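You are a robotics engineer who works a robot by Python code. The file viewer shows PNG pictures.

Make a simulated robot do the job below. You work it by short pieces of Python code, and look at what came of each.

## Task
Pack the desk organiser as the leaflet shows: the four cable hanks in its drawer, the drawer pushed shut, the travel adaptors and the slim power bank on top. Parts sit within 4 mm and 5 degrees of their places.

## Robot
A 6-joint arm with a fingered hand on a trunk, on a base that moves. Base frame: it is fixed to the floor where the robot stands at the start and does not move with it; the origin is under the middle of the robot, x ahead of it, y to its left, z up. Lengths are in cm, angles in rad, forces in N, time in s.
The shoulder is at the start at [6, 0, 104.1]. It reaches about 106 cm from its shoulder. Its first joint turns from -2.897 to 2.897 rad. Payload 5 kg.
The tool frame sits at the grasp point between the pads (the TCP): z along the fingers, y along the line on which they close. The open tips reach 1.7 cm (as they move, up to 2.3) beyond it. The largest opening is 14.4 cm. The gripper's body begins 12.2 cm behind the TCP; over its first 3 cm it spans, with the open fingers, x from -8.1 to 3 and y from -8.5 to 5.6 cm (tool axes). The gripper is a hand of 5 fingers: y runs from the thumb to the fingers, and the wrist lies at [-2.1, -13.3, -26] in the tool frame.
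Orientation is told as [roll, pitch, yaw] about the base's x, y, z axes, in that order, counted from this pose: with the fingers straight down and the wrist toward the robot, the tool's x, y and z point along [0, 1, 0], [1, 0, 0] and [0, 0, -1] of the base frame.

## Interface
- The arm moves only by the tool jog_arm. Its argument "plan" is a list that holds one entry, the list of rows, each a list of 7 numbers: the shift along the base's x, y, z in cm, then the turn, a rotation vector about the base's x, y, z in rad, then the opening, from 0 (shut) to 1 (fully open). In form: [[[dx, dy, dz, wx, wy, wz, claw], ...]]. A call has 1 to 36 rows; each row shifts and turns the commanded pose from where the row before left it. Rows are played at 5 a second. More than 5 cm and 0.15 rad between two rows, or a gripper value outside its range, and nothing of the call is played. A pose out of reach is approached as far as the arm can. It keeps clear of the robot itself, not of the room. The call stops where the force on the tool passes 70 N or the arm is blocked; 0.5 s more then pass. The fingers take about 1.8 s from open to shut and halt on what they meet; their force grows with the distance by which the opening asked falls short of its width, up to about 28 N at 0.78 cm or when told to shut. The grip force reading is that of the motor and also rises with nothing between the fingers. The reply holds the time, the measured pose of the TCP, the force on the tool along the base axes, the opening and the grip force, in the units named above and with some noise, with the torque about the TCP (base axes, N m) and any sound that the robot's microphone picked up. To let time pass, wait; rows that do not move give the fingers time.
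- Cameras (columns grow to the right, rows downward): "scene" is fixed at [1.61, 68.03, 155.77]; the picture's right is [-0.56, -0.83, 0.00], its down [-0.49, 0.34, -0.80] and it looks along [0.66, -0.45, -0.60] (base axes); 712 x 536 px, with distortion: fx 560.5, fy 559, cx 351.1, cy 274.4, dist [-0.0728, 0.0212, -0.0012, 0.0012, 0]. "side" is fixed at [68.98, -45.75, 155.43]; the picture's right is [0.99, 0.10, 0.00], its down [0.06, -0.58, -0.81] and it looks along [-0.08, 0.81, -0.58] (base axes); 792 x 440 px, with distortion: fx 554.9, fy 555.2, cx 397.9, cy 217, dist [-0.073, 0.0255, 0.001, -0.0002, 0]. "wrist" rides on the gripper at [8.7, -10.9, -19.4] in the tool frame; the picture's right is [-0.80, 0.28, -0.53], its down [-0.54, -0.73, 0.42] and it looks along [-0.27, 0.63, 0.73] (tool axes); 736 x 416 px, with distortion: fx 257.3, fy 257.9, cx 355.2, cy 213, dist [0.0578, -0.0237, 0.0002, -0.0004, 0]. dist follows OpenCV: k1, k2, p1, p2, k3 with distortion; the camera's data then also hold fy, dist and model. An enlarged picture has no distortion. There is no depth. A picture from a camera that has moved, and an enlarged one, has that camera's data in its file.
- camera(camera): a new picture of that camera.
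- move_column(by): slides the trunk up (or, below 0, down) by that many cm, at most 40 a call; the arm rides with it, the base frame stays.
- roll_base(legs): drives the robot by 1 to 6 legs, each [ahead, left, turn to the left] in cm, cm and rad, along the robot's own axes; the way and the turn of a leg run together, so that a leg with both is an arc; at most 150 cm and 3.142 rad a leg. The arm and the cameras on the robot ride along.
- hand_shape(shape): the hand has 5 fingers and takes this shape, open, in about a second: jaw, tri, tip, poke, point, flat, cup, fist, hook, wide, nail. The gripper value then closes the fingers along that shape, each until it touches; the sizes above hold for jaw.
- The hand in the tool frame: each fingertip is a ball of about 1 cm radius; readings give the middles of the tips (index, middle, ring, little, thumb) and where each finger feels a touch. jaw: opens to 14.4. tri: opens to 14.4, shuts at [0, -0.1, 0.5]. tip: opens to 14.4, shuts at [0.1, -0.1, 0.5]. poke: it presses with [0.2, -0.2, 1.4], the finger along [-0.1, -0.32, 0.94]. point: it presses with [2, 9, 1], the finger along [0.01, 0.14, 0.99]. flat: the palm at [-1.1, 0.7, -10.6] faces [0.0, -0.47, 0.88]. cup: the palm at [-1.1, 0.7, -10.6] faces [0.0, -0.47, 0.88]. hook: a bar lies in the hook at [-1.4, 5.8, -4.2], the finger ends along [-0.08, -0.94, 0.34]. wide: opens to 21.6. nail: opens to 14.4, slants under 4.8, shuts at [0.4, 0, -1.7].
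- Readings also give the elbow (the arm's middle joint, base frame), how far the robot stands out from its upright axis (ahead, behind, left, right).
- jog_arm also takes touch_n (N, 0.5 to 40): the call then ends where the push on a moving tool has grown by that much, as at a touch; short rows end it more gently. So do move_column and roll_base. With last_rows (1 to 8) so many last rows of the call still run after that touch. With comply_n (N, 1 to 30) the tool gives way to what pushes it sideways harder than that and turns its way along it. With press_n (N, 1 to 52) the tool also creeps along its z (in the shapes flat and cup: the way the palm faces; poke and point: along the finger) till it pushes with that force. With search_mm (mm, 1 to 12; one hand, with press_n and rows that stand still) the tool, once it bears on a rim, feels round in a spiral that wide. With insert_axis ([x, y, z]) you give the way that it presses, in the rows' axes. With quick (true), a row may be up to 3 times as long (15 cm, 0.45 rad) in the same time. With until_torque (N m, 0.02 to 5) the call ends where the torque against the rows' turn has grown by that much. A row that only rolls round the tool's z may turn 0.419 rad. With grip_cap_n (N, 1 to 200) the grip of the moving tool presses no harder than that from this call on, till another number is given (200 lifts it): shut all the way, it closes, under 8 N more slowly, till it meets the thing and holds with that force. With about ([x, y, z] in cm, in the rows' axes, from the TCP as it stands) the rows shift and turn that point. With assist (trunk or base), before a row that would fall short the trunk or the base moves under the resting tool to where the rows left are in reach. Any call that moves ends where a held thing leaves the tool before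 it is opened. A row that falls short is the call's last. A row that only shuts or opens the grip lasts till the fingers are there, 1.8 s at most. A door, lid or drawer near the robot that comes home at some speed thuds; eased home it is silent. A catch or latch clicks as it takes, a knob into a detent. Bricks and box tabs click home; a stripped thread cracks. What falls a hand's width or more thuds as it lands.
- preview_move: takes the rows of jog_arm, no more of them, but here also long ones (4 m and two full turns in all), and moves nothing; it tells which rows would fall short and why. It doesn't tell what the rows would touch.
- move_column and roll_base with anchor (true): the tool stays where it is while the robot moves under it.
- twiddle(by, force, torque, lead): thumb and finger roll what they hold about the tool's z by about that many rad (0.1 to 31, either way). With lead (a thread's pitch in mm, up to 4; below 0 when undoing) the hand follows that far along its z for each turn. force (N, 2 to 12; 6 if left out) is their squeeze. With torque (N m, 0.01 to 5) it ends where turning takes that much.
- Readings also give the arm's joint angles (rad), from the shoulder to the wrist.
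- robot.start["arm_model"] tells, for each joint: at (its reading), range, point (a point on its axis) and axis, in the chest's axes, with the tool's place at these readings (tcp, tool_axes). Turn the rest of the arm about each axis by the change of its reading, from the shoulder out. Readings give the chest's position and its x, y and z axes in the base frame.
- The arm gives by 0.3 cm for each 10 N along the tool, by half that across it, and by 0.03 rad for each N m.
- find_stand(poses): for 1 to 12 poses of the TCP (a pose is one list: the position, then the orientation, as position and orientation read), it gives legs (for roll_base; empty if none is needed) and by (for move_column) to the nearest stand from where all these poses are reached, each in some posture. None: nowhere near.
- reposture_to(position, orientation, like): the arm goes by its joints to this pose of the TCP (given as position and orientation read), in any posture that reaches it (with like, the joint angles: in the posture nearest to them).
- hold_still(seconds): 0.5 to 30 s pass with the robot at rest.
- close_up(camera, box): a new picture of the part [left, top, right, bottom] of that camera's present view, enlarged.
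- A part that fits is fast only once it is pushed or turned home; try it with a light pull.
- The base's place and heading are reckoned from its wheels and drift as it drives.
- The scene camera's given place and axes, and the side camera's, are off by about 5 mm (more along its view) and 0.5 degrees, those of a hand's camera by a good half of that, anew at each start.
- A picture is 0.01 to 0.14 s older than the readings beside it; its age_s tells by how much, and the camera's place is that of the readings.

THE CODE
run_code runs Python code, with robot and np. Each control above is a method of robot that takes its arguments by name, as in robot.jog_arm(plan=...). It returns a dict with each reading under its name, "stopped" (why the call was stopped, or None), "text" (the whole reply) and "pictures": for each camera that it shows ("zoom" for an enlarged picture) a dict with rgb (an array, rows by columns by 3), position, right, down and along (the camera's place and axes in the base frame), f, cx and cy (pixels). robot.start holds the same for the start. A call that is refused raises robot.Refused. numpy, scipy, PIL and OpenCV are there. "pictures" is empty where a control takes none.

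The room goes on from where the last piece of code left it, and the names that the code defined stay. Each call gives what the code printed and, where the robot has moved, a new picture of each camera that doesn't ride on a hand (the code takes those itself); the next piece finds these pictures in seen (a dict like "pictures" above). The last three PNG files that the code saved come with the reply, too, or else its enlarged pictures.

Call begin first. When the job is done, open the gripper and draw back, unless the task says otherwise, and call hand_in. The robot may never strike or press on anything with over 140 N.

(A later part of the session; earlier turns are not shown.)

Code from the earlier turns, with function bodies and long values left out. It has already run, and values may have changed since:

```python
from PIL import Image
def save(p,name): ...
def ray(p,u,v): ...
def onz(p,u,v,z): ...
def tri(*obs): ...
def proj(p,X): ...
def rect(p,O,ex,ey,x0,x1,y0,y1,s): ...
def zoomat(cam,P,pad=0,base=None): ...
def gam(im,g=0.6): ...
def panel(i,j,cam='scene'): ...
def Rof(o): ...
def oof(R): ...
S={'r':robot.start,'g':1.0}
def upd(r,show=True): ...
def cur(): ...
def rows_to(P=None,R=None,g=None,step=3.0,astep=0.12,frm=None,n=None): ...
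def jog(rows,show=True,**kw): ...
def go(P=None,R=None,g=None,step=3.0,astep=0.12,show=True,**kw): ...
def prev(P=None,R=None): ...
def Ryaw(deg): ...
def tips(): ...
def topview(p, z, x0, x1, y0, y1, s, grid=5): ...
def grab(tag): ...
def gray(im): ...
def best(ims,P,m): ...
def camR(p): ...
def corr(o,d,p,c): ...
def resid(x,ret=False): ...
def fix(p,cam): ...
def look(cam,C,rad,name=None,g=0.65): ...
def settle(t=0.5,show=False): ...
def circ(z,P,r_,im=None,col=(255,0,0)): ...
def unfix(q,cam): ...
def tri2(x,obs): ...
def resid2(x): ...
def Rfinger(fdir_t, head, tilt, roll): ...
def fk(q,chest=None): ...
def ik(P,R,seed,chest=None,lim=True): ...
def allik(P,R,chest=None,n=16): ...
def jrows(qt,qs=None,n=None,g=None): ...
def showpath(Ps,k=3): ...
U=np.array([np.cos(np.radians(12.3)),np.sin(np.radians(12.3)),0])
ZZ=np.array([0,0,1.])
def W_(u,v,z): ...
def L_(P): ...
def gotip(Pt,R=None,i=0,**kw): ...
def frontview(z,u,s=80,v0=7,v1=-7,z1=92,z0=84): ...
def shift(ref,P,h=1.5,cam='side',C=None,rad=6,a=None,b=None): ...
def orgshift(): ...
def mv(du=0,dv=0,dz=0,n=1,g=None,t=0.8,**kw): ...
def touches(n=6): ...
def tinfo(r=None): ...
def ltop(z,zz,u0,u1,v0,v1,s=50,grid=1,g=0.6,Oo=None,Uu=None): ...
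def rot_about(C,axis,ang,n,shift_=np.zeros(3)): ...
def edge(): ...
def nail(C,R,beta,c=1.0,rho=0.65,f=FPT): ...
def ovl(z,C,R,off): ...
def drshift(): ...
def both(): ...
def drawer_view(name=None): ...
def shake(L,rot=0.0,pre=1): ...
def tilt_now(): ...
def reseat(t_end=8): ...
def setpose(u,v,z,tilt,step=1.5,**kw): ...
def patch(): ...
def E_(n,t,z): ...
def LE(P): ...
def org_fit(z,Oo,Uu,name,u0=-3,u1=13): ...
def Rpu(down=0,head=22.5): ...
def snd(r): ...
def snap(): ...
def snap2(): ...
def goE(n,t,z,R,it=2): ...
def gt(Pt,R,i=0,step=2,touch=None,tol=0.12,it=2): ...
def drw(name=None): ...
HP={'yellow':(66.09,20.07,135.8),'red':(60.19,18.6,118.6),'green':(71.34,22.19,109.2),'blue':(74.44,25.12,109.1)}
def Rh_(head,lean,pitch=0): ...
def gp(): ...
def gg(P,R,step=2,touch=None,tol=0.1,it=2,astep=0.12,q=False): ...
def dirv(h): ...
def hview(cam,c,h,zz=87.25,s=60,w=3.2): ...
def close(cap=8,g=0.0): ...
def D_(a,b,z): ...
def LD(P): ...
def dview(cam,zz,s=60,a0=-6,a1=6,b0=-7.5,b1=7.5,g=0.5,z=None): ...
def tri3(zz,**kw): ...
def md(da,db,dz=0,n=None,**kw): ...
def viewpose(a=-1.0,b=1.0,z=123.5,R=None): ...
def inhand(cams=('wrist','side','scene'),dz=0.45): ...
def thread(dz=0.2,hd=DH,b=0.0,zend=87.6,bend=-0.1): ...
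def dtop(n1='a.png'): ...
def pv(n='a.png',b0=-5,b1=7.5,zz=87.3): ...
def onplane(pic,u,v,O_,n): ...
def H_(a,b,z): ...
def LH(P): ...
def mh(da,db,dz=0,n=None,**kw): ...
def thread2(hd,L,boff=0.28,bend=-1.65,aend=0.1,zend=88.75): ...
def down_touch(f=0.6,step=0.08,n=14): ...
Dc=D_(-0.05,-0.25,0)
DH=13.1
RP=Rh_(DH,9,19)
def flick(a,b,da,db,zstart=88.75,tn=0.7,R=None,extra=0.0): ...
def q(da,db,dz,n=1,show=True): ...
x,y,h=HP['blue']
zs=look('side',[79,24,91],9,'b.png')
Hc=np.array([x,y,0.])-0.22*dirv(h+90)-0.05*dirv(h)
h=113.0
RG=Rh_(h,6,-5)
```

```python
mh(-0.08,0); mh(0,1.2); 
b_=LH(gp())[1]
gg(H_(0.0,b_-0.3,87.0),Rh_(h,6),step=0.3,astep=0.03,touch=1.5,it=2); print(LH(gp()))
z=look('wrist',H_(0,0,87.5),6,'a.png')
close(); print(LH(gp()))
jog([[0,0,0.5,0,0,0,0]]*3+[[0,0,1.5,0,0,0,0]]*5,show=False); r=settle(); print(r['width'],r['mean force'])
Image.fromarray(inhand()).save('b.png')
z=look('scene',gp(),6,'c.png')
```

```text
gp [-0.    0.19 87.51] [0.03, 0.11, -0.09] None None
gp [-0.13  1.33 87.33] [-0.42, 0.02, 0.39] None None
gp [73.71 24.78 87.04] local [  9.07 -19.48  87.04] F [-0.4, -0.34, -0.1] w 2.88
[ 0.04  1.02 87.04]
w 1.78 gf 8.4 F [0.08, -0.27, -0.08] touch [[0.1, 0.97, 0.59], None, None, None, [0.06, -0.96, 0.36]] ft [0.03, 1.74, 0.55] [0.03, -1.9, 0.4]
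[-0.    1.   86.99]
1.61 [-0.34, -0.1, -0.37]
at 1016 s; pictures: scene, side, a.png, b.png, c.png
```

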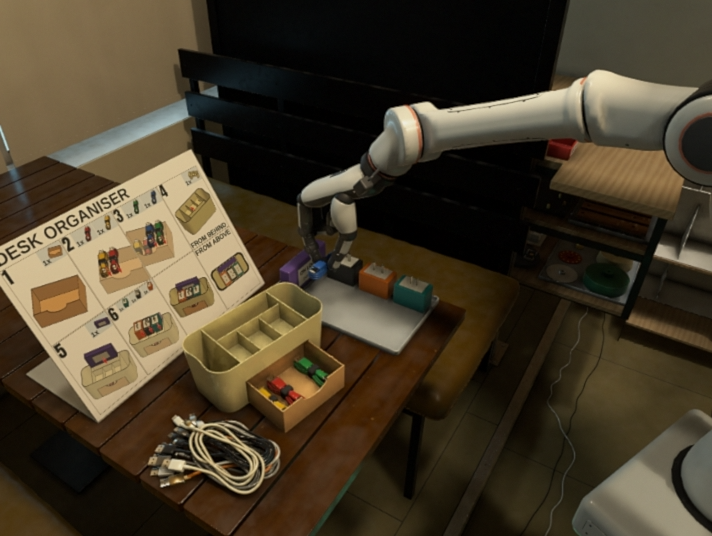

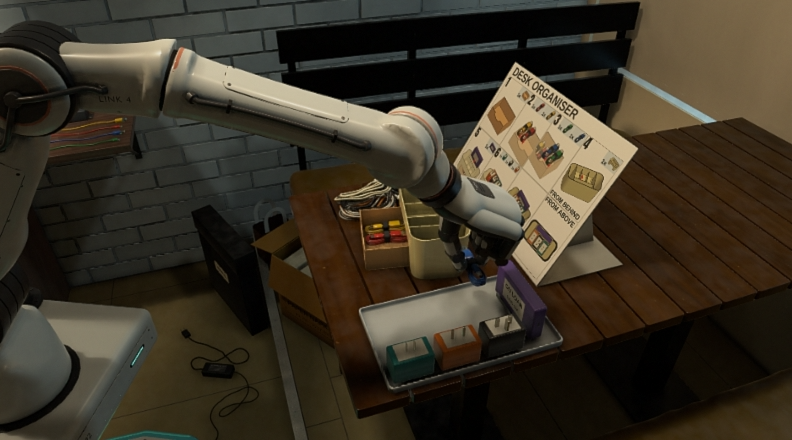

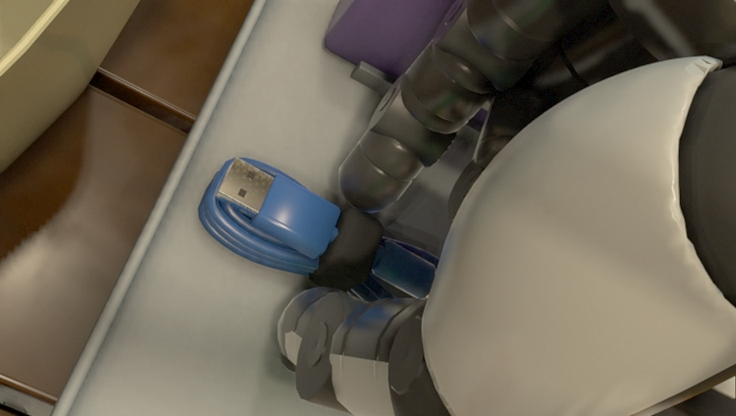

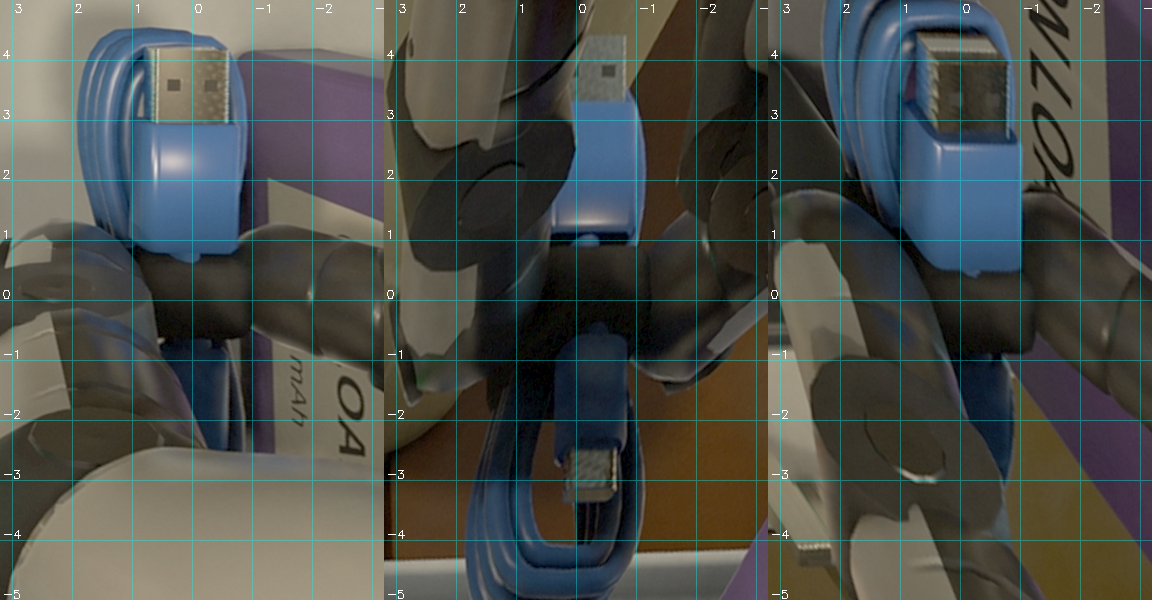

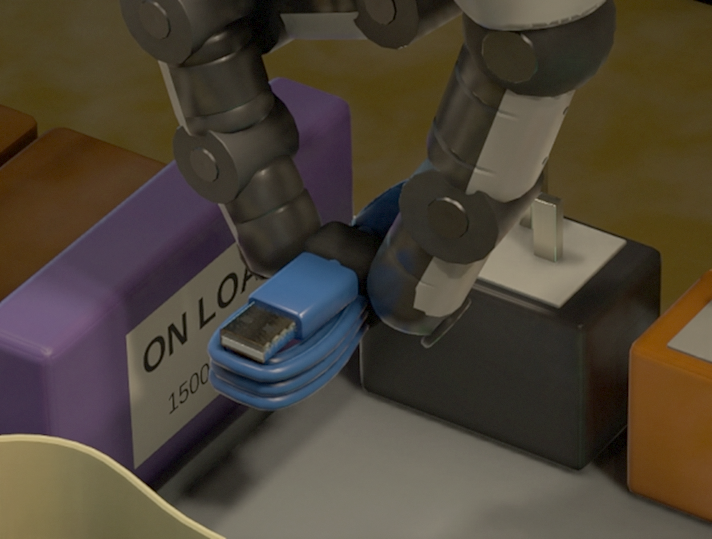

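```python
g0=gp(); hd=DH-1
gg(np.array([g0[0]-2,g0[1],102.5]),Rh_(h,6),step=2.5,it=1)
gg(D_(-3,-7,102.5),Rh_(50,4),step=2.5,it=1)
gg(D_(-1.7,0.1,99),Rh_(hd,-3),step=2,it=1)
gg(D_(-1.5,0.1,92.5),Rh_(hd,-3),step=1.2,touch=2,it=2)
print(LD(gp()),S['r']['width'])
z=look('side',D_(-1,0,91),9,'a.png')
L=6
way=[((-1.3,0.1,90.6),L-9,0.6),((-0.45,0.1,90.15),L-8,0.4),((-0.25,-0.8,89.9),L-4,0.5),((-0.15,-1.4,89.5),L,0.5),((-0.05,-1.5,88.85),L,0.3)]
for k,(P,ln,stp) in enumerate(way):
    st=gg(D_(*P),Rh_(hd,ln),step=stp,touch=1.3,it=2 if k==4 else 1,astep=0.04,q=True); print(LD(gp()),S['r']['mean force'])
    if st: break
Image.fromarray(np.hstack([dview('wrist',zz,s=60,a0=-5,a1=3,b0=-6,b1=7) for zz in (89.3,87.35)])).save('b.png')
Image.fromarray(np.hstack([dview('side',zz,s=60,a0=-6,a1=5,b0=-6,b1=7) for zz in (89.2,87.3)])).save('c.png')
```

```text
gp [ 71.77  24.76 102.62] local [  7.17 -19.09 102.62] F [-0.04, -0.04, -0.53] w 1.6
gp [ 56.31  33.46 102.55] local [ -6.09  -7.29 102.55] F [0.16, 0.26, -0.34] w 1.44
gp [56.43 40.97 98.73] local [-4.37  0.02 98.73] F [0.04, -0.26, -0.46] w 1.44
gp [56.48 40.93 92.48] local [-4.33 -0.03 92.48] F [0.45, -0.22, -0.96] w 1.7
[-1.37  0.18 92.48] 1.7
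[-1.24  0.28 90.58] [0.29, 0.23, -0.61]
[-0.47  0.02 90.26] [0.51, -0.33, -0.13]
[-0.19 -0.83 89.76] [-0.05, -0.25, -0.49]
[-0.24 -1.4  89.52] [-0.26, 0.0, -0.08]
[-0.12 -1.41 88.79] [-0.21, -0.19, -0.21]
at 1037 s; pictures: scene, side, a.png, b.png, c.png
```

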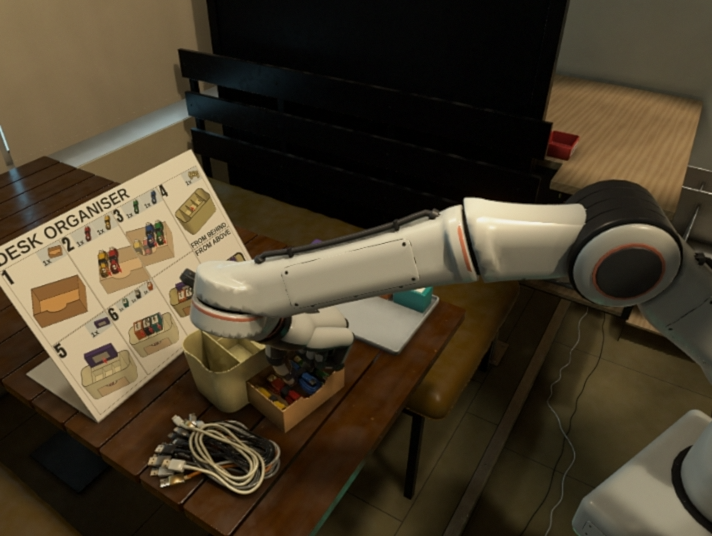

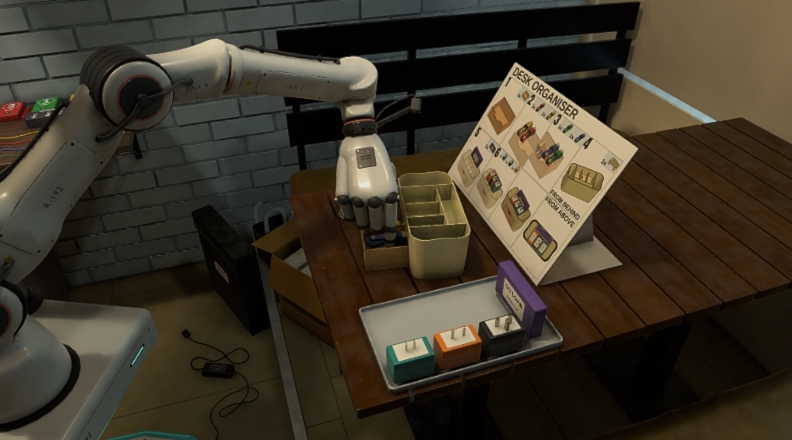

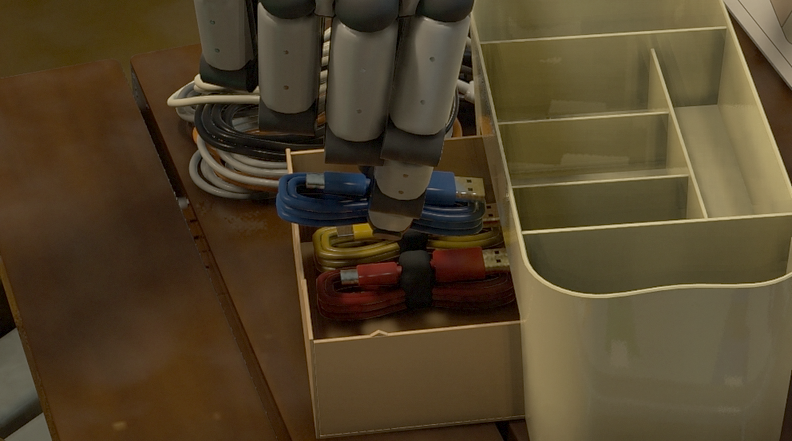

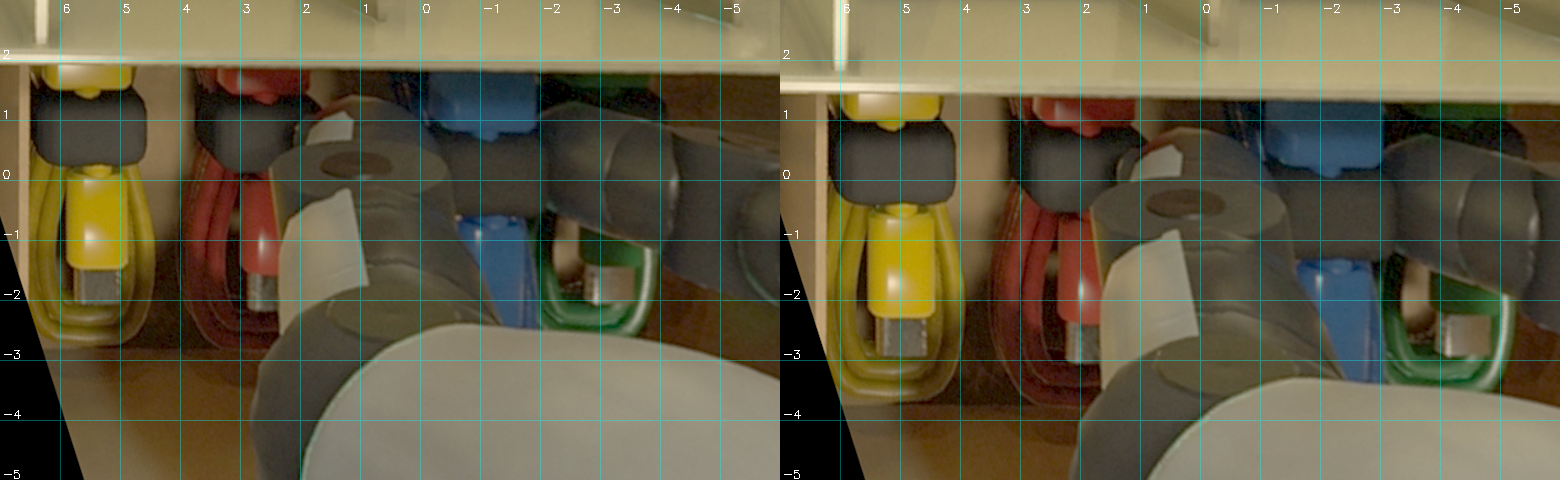

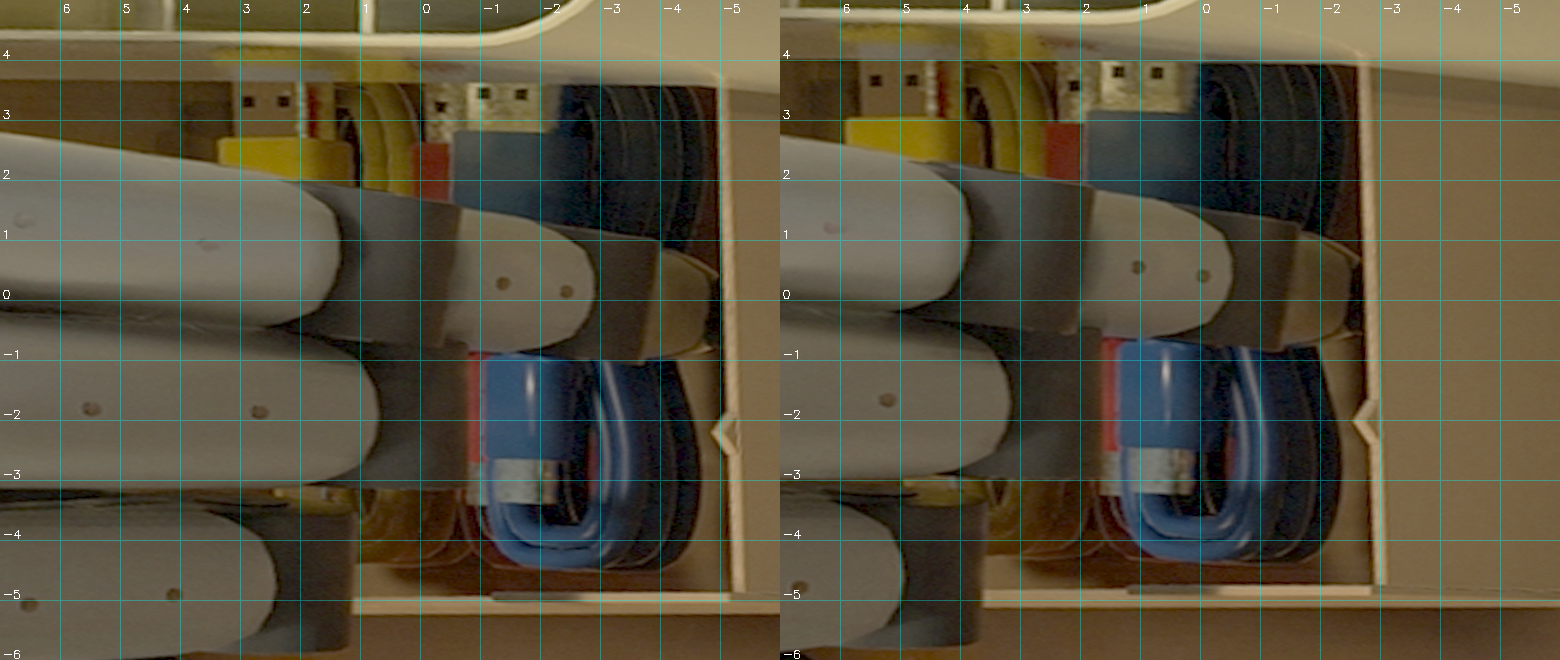

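```python
md(0.17,-0.05,-0.1)
r=jog([[0,0,0,0,0,0,0.14]],show=False); r=jog([[0,0,0,0,0,0,0.175]],show=False); r=settle(0.6); print(r['width'],r['mean force'],r.get('touch'),snd(r))
a_,b_,_=LD(gp())
st=gg(D_(a_-0.2,b_,93.0),Rh_(DH,8),step=1.2,it=1)
st=gg(D_(-3,2.0,101.0),Rh_(DH,10),step=2,it=1)
go(g=1.0,show=False); jog([[0,0,0,0,0,0,1.0]]*3,show=False); settle()
viewpose(); zz=dtop()
Image.fromarray(dview('wrist',87.3,s=90,a0=-5.5,a1=4.5,z=zz)).save('b.png')
```

```text
idx [ 0.26 -3.29 88.42] gp [ 0.19 -1.48 88.54] [0.04, -0.18, -0.5] [[0.12, 1.07, 0.59], None, None, None, [0.13, -0.9, 0.45]] None
2.64 [0.02, 0.16, 0.08] None None
gp [57.85 39.64 92.96] local [-3.26 -1.58 92.96] F [0.1, 0.3, 0.1] w 2.64
gp [ 54.71  42.26 101.24] local [ -5.77   1.65 101.24] F [0.1, 0.6, 0.31] w 2.64
[[ -6.35 -10.28  97.54]
 [ -8.62  -4.26 106.83]
 [-11.09  -3.93 107.77]
 [-12.96  -3.96 108.4 ]
 [ -6.31   5.3  102.94]]
at 1051 s; pictures: scene, side, a.png, b.png
```

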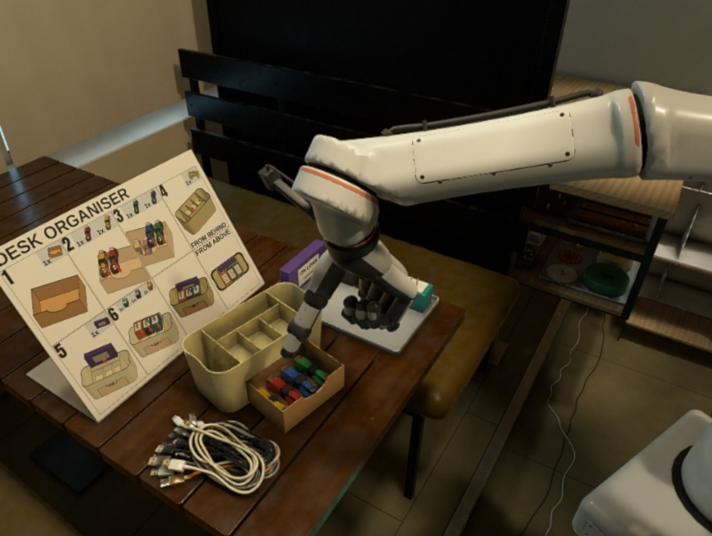

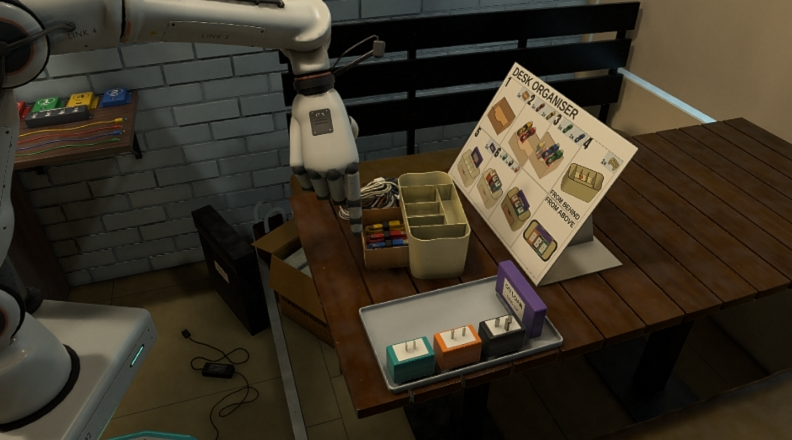

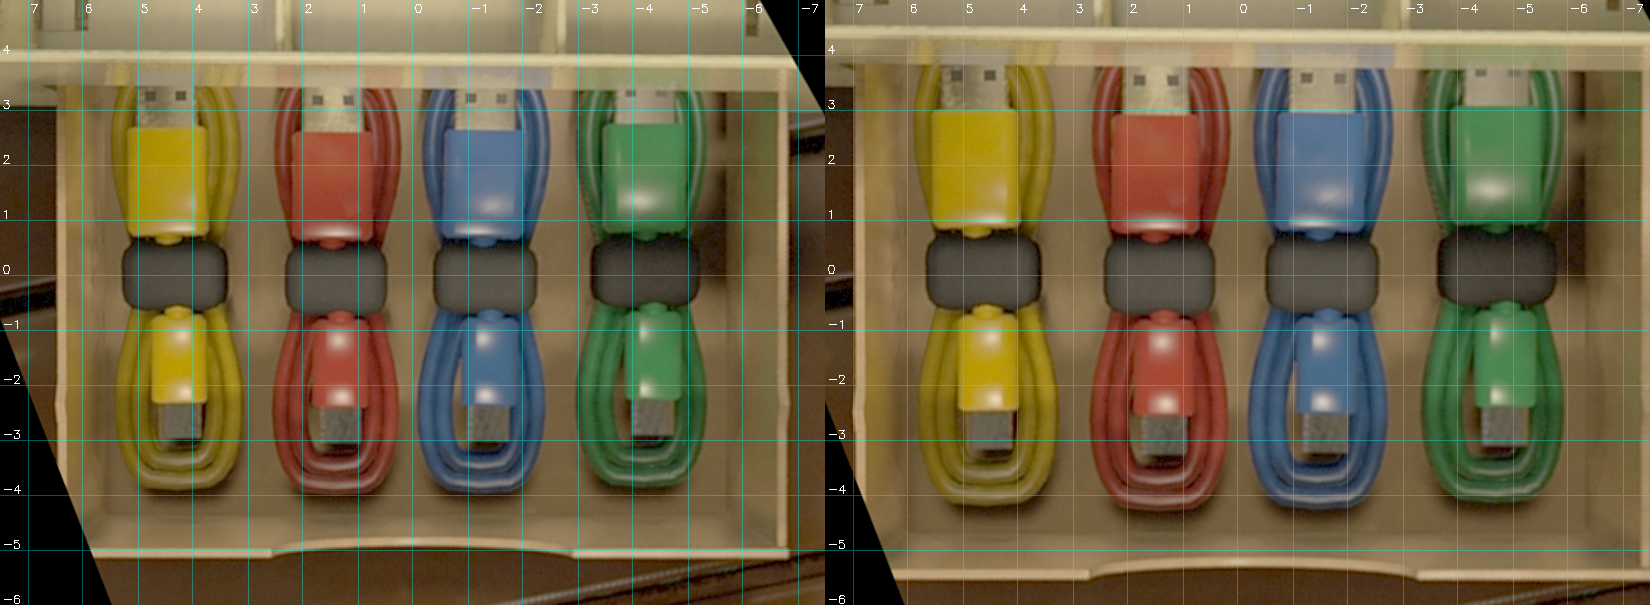

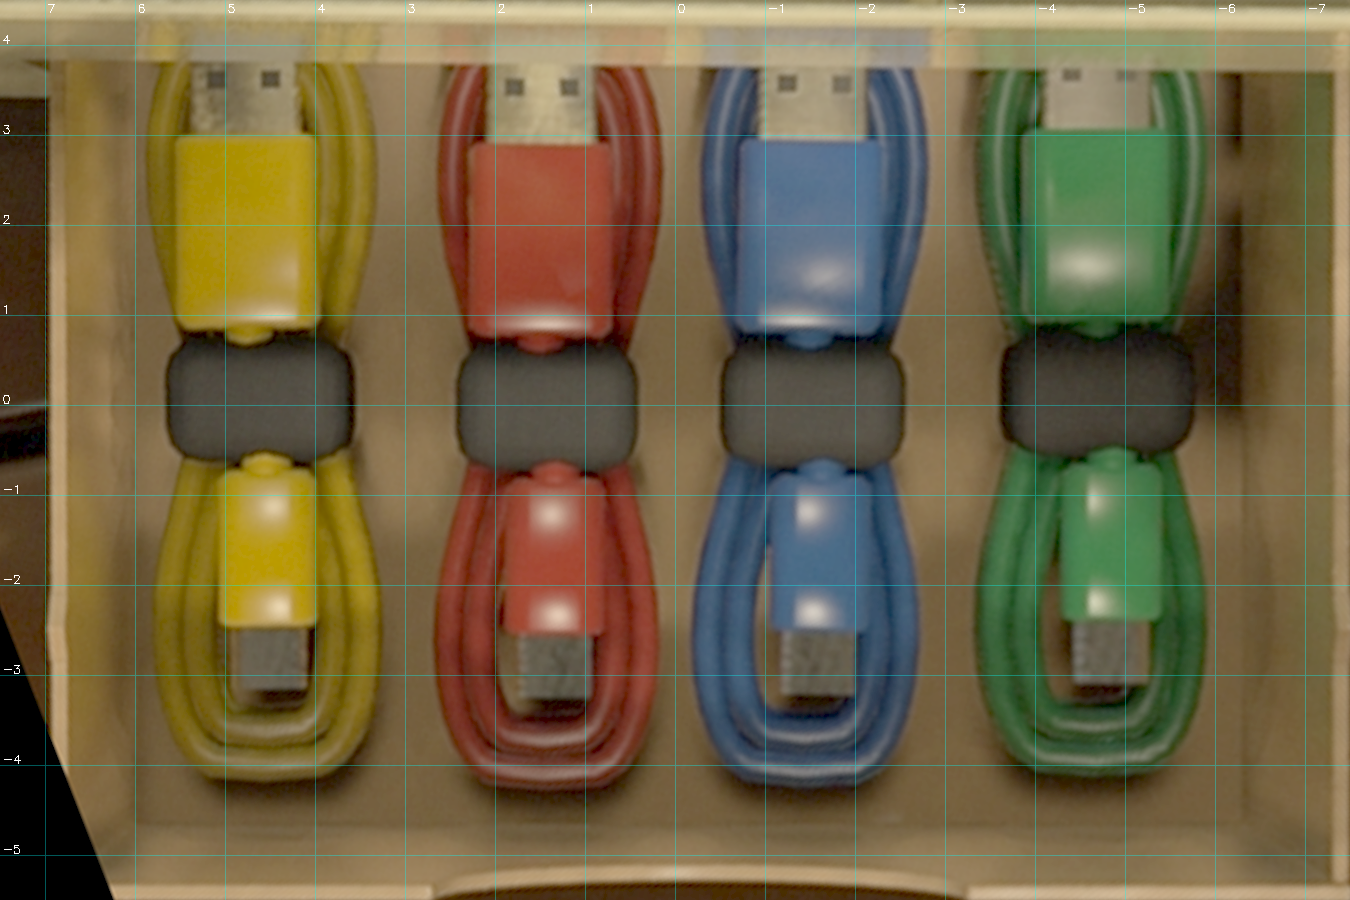

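```python
r=robot.close_up(camera='scene',box=[85,215,195,298]); Image.fromarray(gam(r['pictures']['zoom']['rgb'],0.8)).save('a.png')
r=robot.close_up(camera='scene',box=[165,245,265,320]); Image.fromarray(gam(r['pictures']['zoom']['rgb'],0.8)).save('b.png')
r=robot.close_up(camera='scene',box=[70,295,195,410]); Image.fromarray(gam(r['pictures']['zoom']['rgb'],0.8)).save('c.png')
```

```text
at 1055 s; pictures: a.png, b.png, c.png
```

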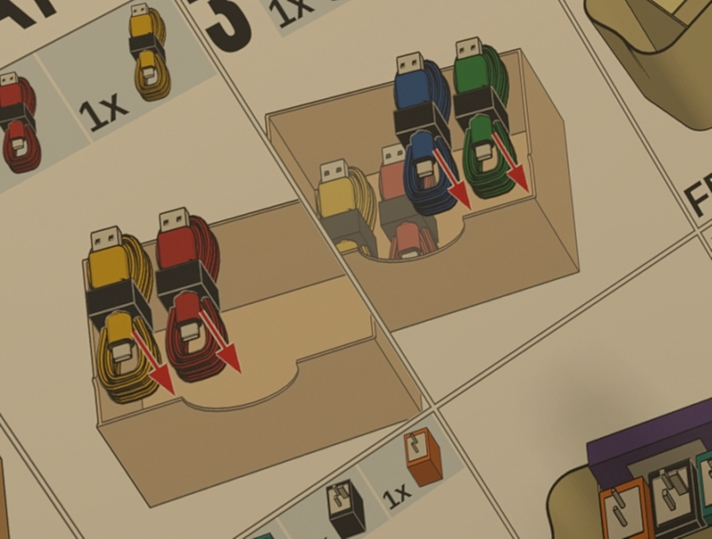

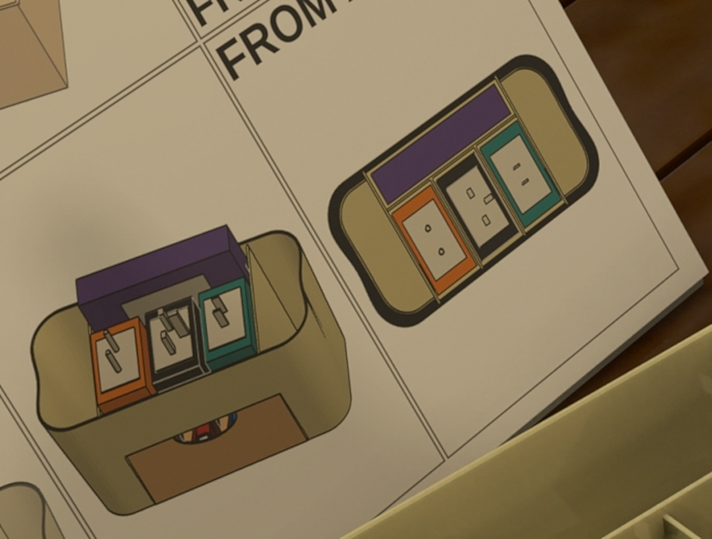

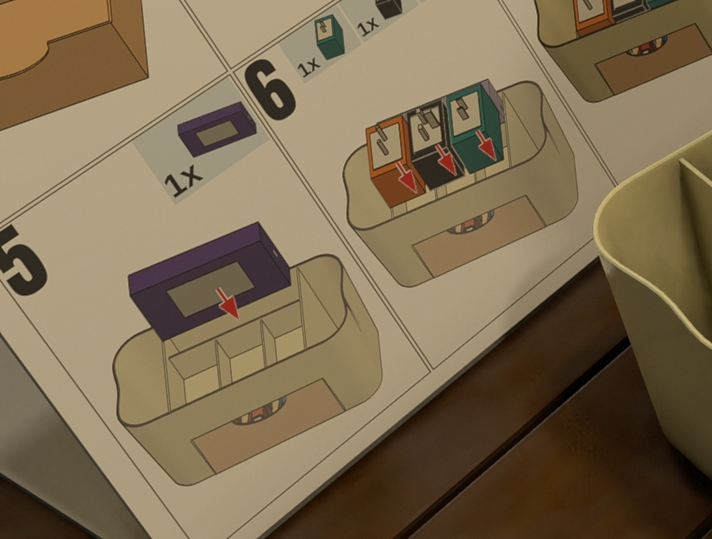

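```python
print(L_(Dc))
zs=look('side',W_(5,0,93),14); zc=look('scene',W_(5,0,93),14)
Image.fromarray(np.vstack([ltop(z_,95.2,-1,13,-13,13,45) for z_ in (zs,zc)])).save('a.png')
RQ=Rh_(12.6,14,19)
gt(D_(-7.2,0,96),RQ,0,step=2,it=1)
gt(D_(-7.0,0.05,87.4),RQ,0,step=1.2,touch=2,it=2)
print(LD(tips()))
z=look('side',D_(-4,0,90),11,'b.png'); z=look('scene',D_(-4,3,90),12,'c.png')
```

```text
[-2.96 -0.19  0.  ]
tip [-10.5   -0.24  96.03] [-0.43, 0.02, 0.0]
tip [-9.91  0.02 87.37] [0.08, 0.1, -0.04]
[[ -6.95   0.31  87.37]
 [ -9.71   6.37  96.51]
 [-12.23   6.78  97.24]
 [-14.15   6.83  97.72]
 [ -6.71  15.85  92.91]]
at 1069 s; pictures: scene, side, a.png, b.png, c.png
```

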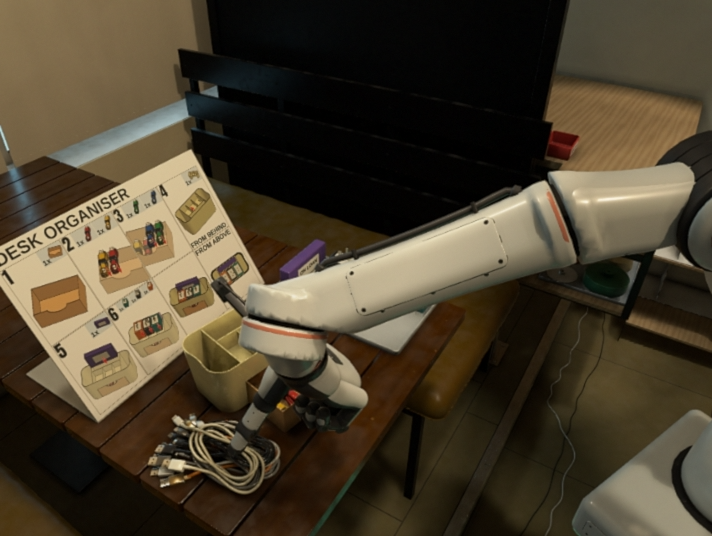

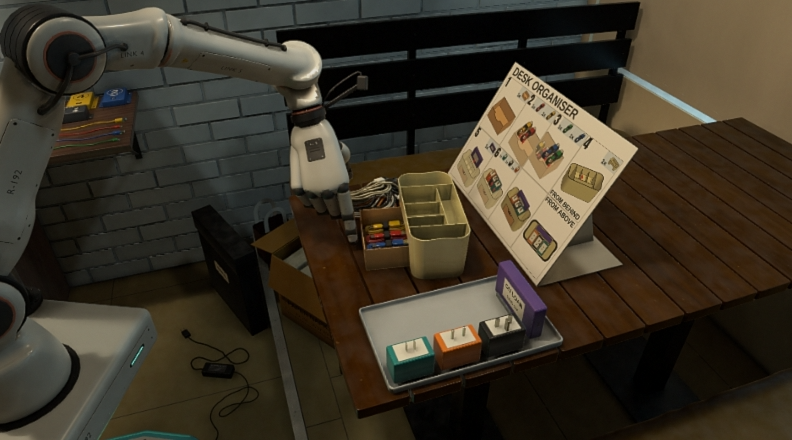

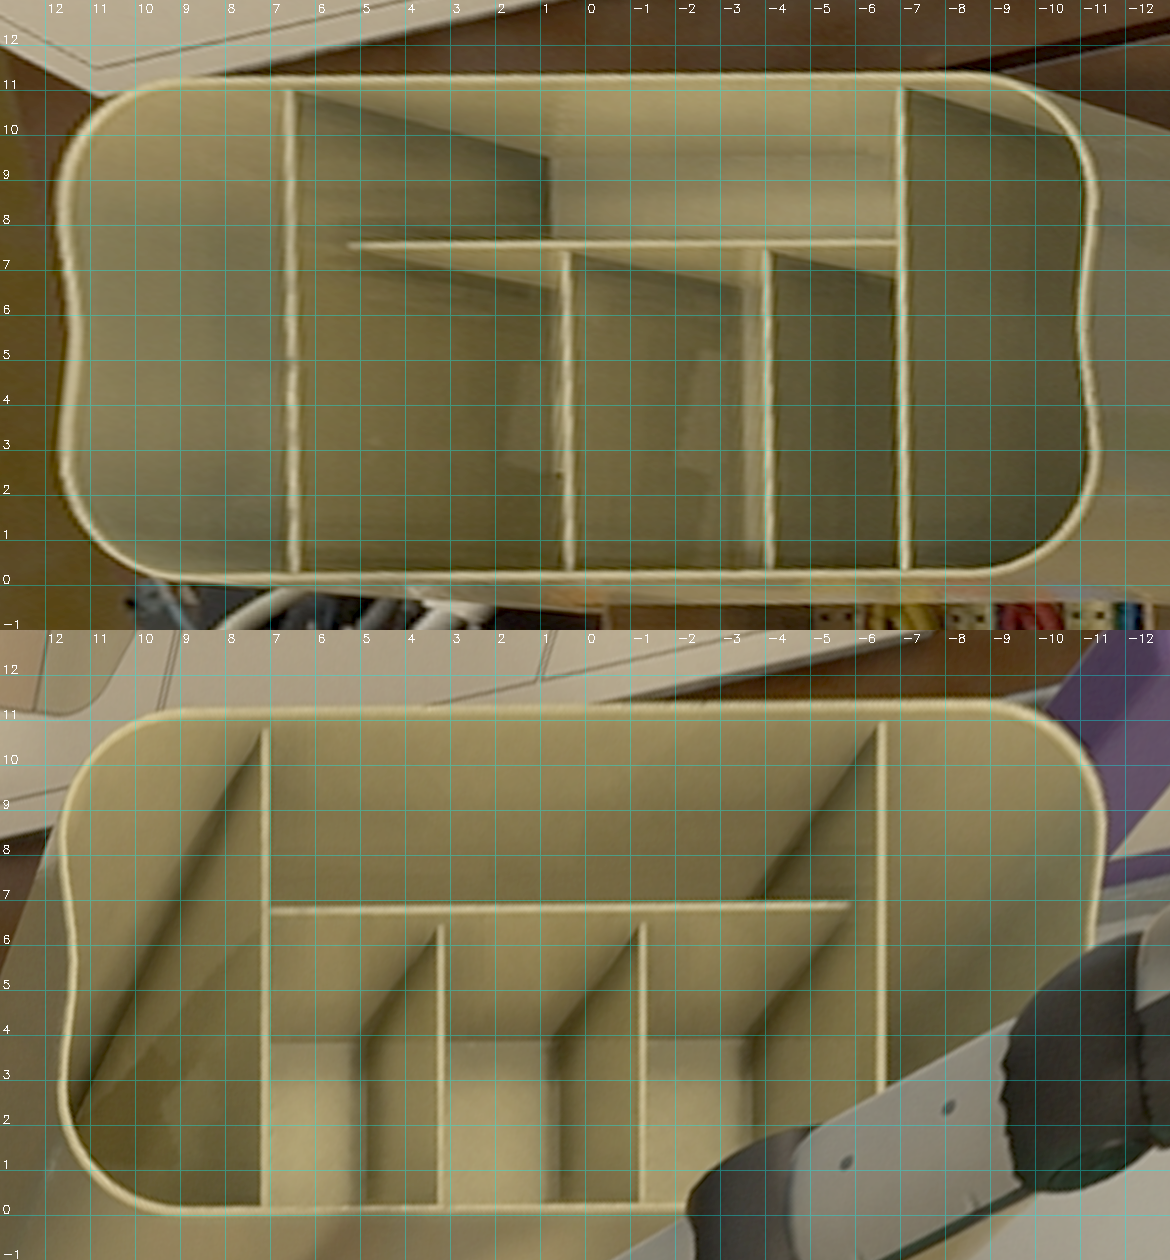

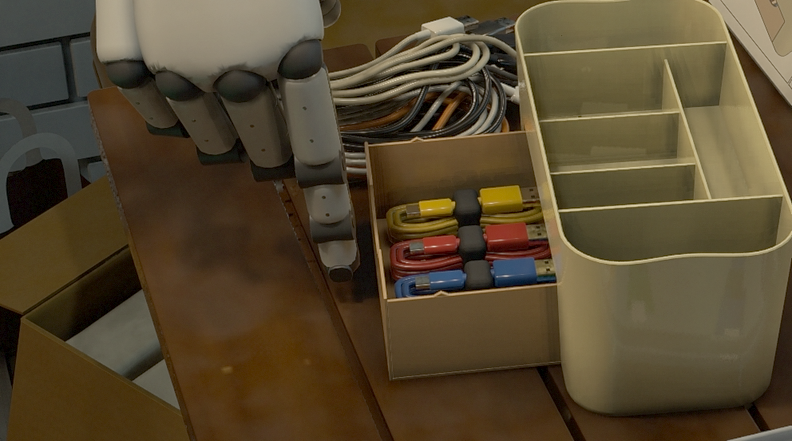

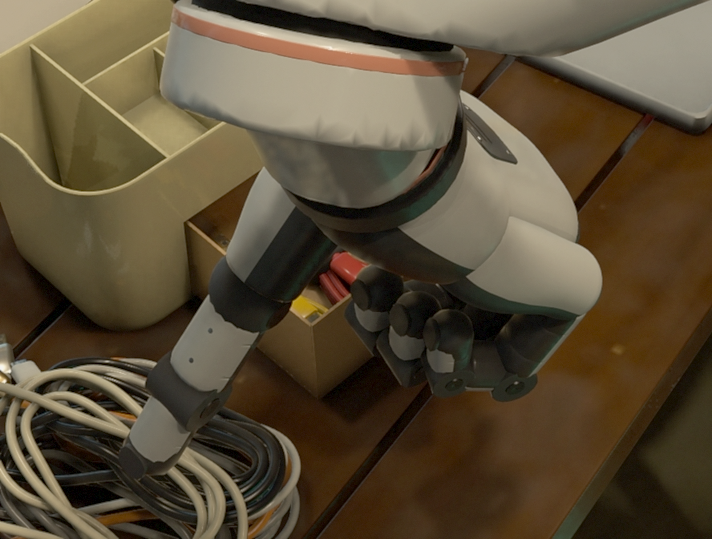

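```python
def pushu(d,step=0.25,tn=1.3,hd=12.7,dz=0):
    n=max(1,int(np.ceil(abs(d)/step))); v=(d*dirv(hd)+dz*ZZ)/n
    r=jog([[*map(float,v),0,0,0,S['g']]]*n,show=False,touch_n=tn); st=r['stopped']; s_=snd(r); r=settle()
    print('idx',L_(tips()[0]),r['mean force'],r.get('touch'),st,s_); return st
pushu(4.3)
z=look('side',W_(0,0,90),11,'b.png')
Image.fromarray(np.hstack([dview(c,87.3,s=50,a0=-4,a1=5) for c in ('wrist','side')])).save('a.png')
```

```text
idx [-5.28  1.28 87.73] [-0.47, -0.24, 0.22] [[0.95, 6.97, 0.91], None, None, None, None] None None
at 1078 s; pictures: scene, side, b.png, a.png
```

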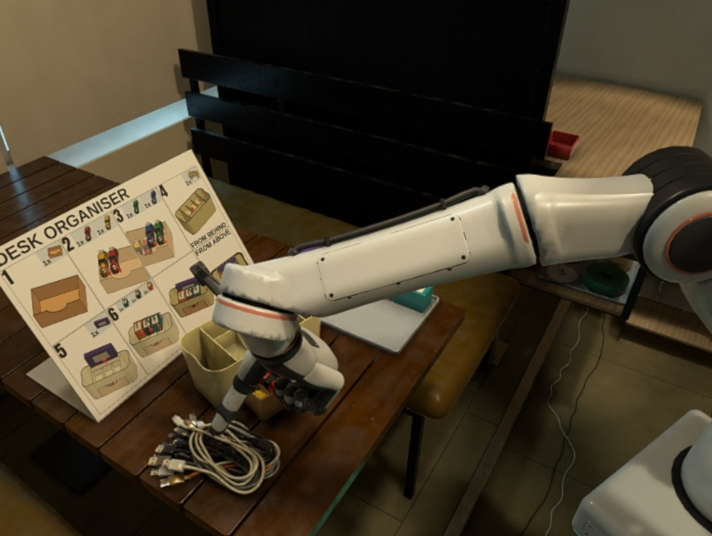

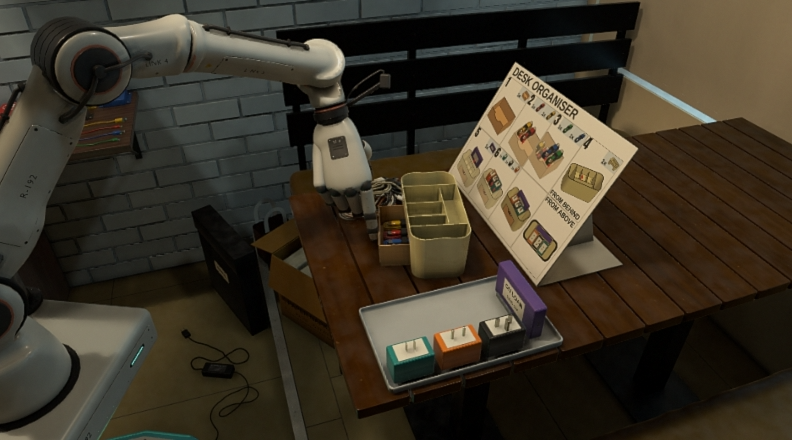

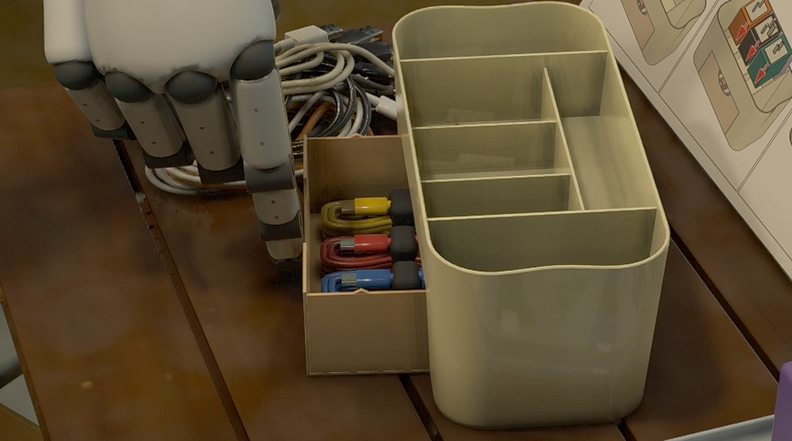

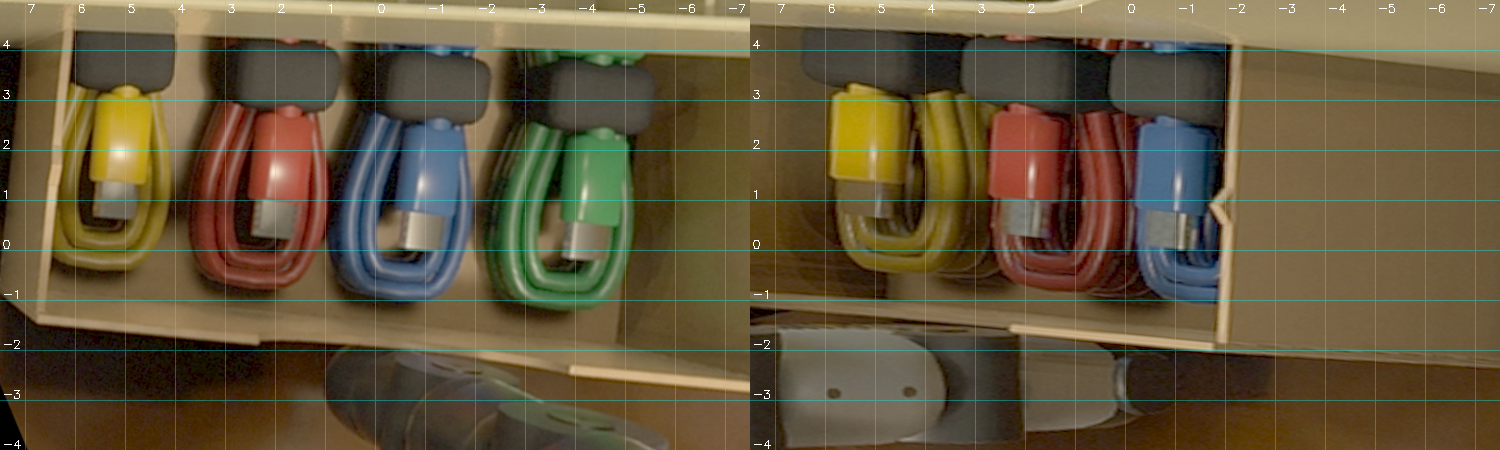

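```python
jog([[*(-0.6*U),0,0,0,S['g']]]*3,show=False); settle(); print(L_(tips()[0]))
gt(D_(-6.5,0,97),RQ,0,step=2,it=1)
viewpose(a=-0.5)
zz=look('wrist',W_(1,0,88),9)
Image.fromarray(np.hstack([ltop(zz,h_,-6,3,-7.5,7.5,55,1,0.5) for h_ in (90.25,87.3)])).save('a.png')
zs=look('side',W_(3,0,93),14); zc=look('scene',W_(3,0,93),14)
Image.fromarray(np.vstack([ltop(zs,95.2,-1,13,-13,13,45),ltop(zs,90.25,-6,2,-13,13,45)])).save('b.png')
```

```text
[-7.48  0.1  87.61]
tip [-9.56 -0.19 96.84] [0.1, -0.34, 0.07]
[[ -5.91 -10.36  97.69]
 [ -8.1   -4.51 106.86]
 [-10.56  -4.18 107.79]
 [-12.45  -4.21 108.42]
 [ -5.78   5.11 103.14]]
at 1089 s; pictures: scene, side, a.png, b.png
```

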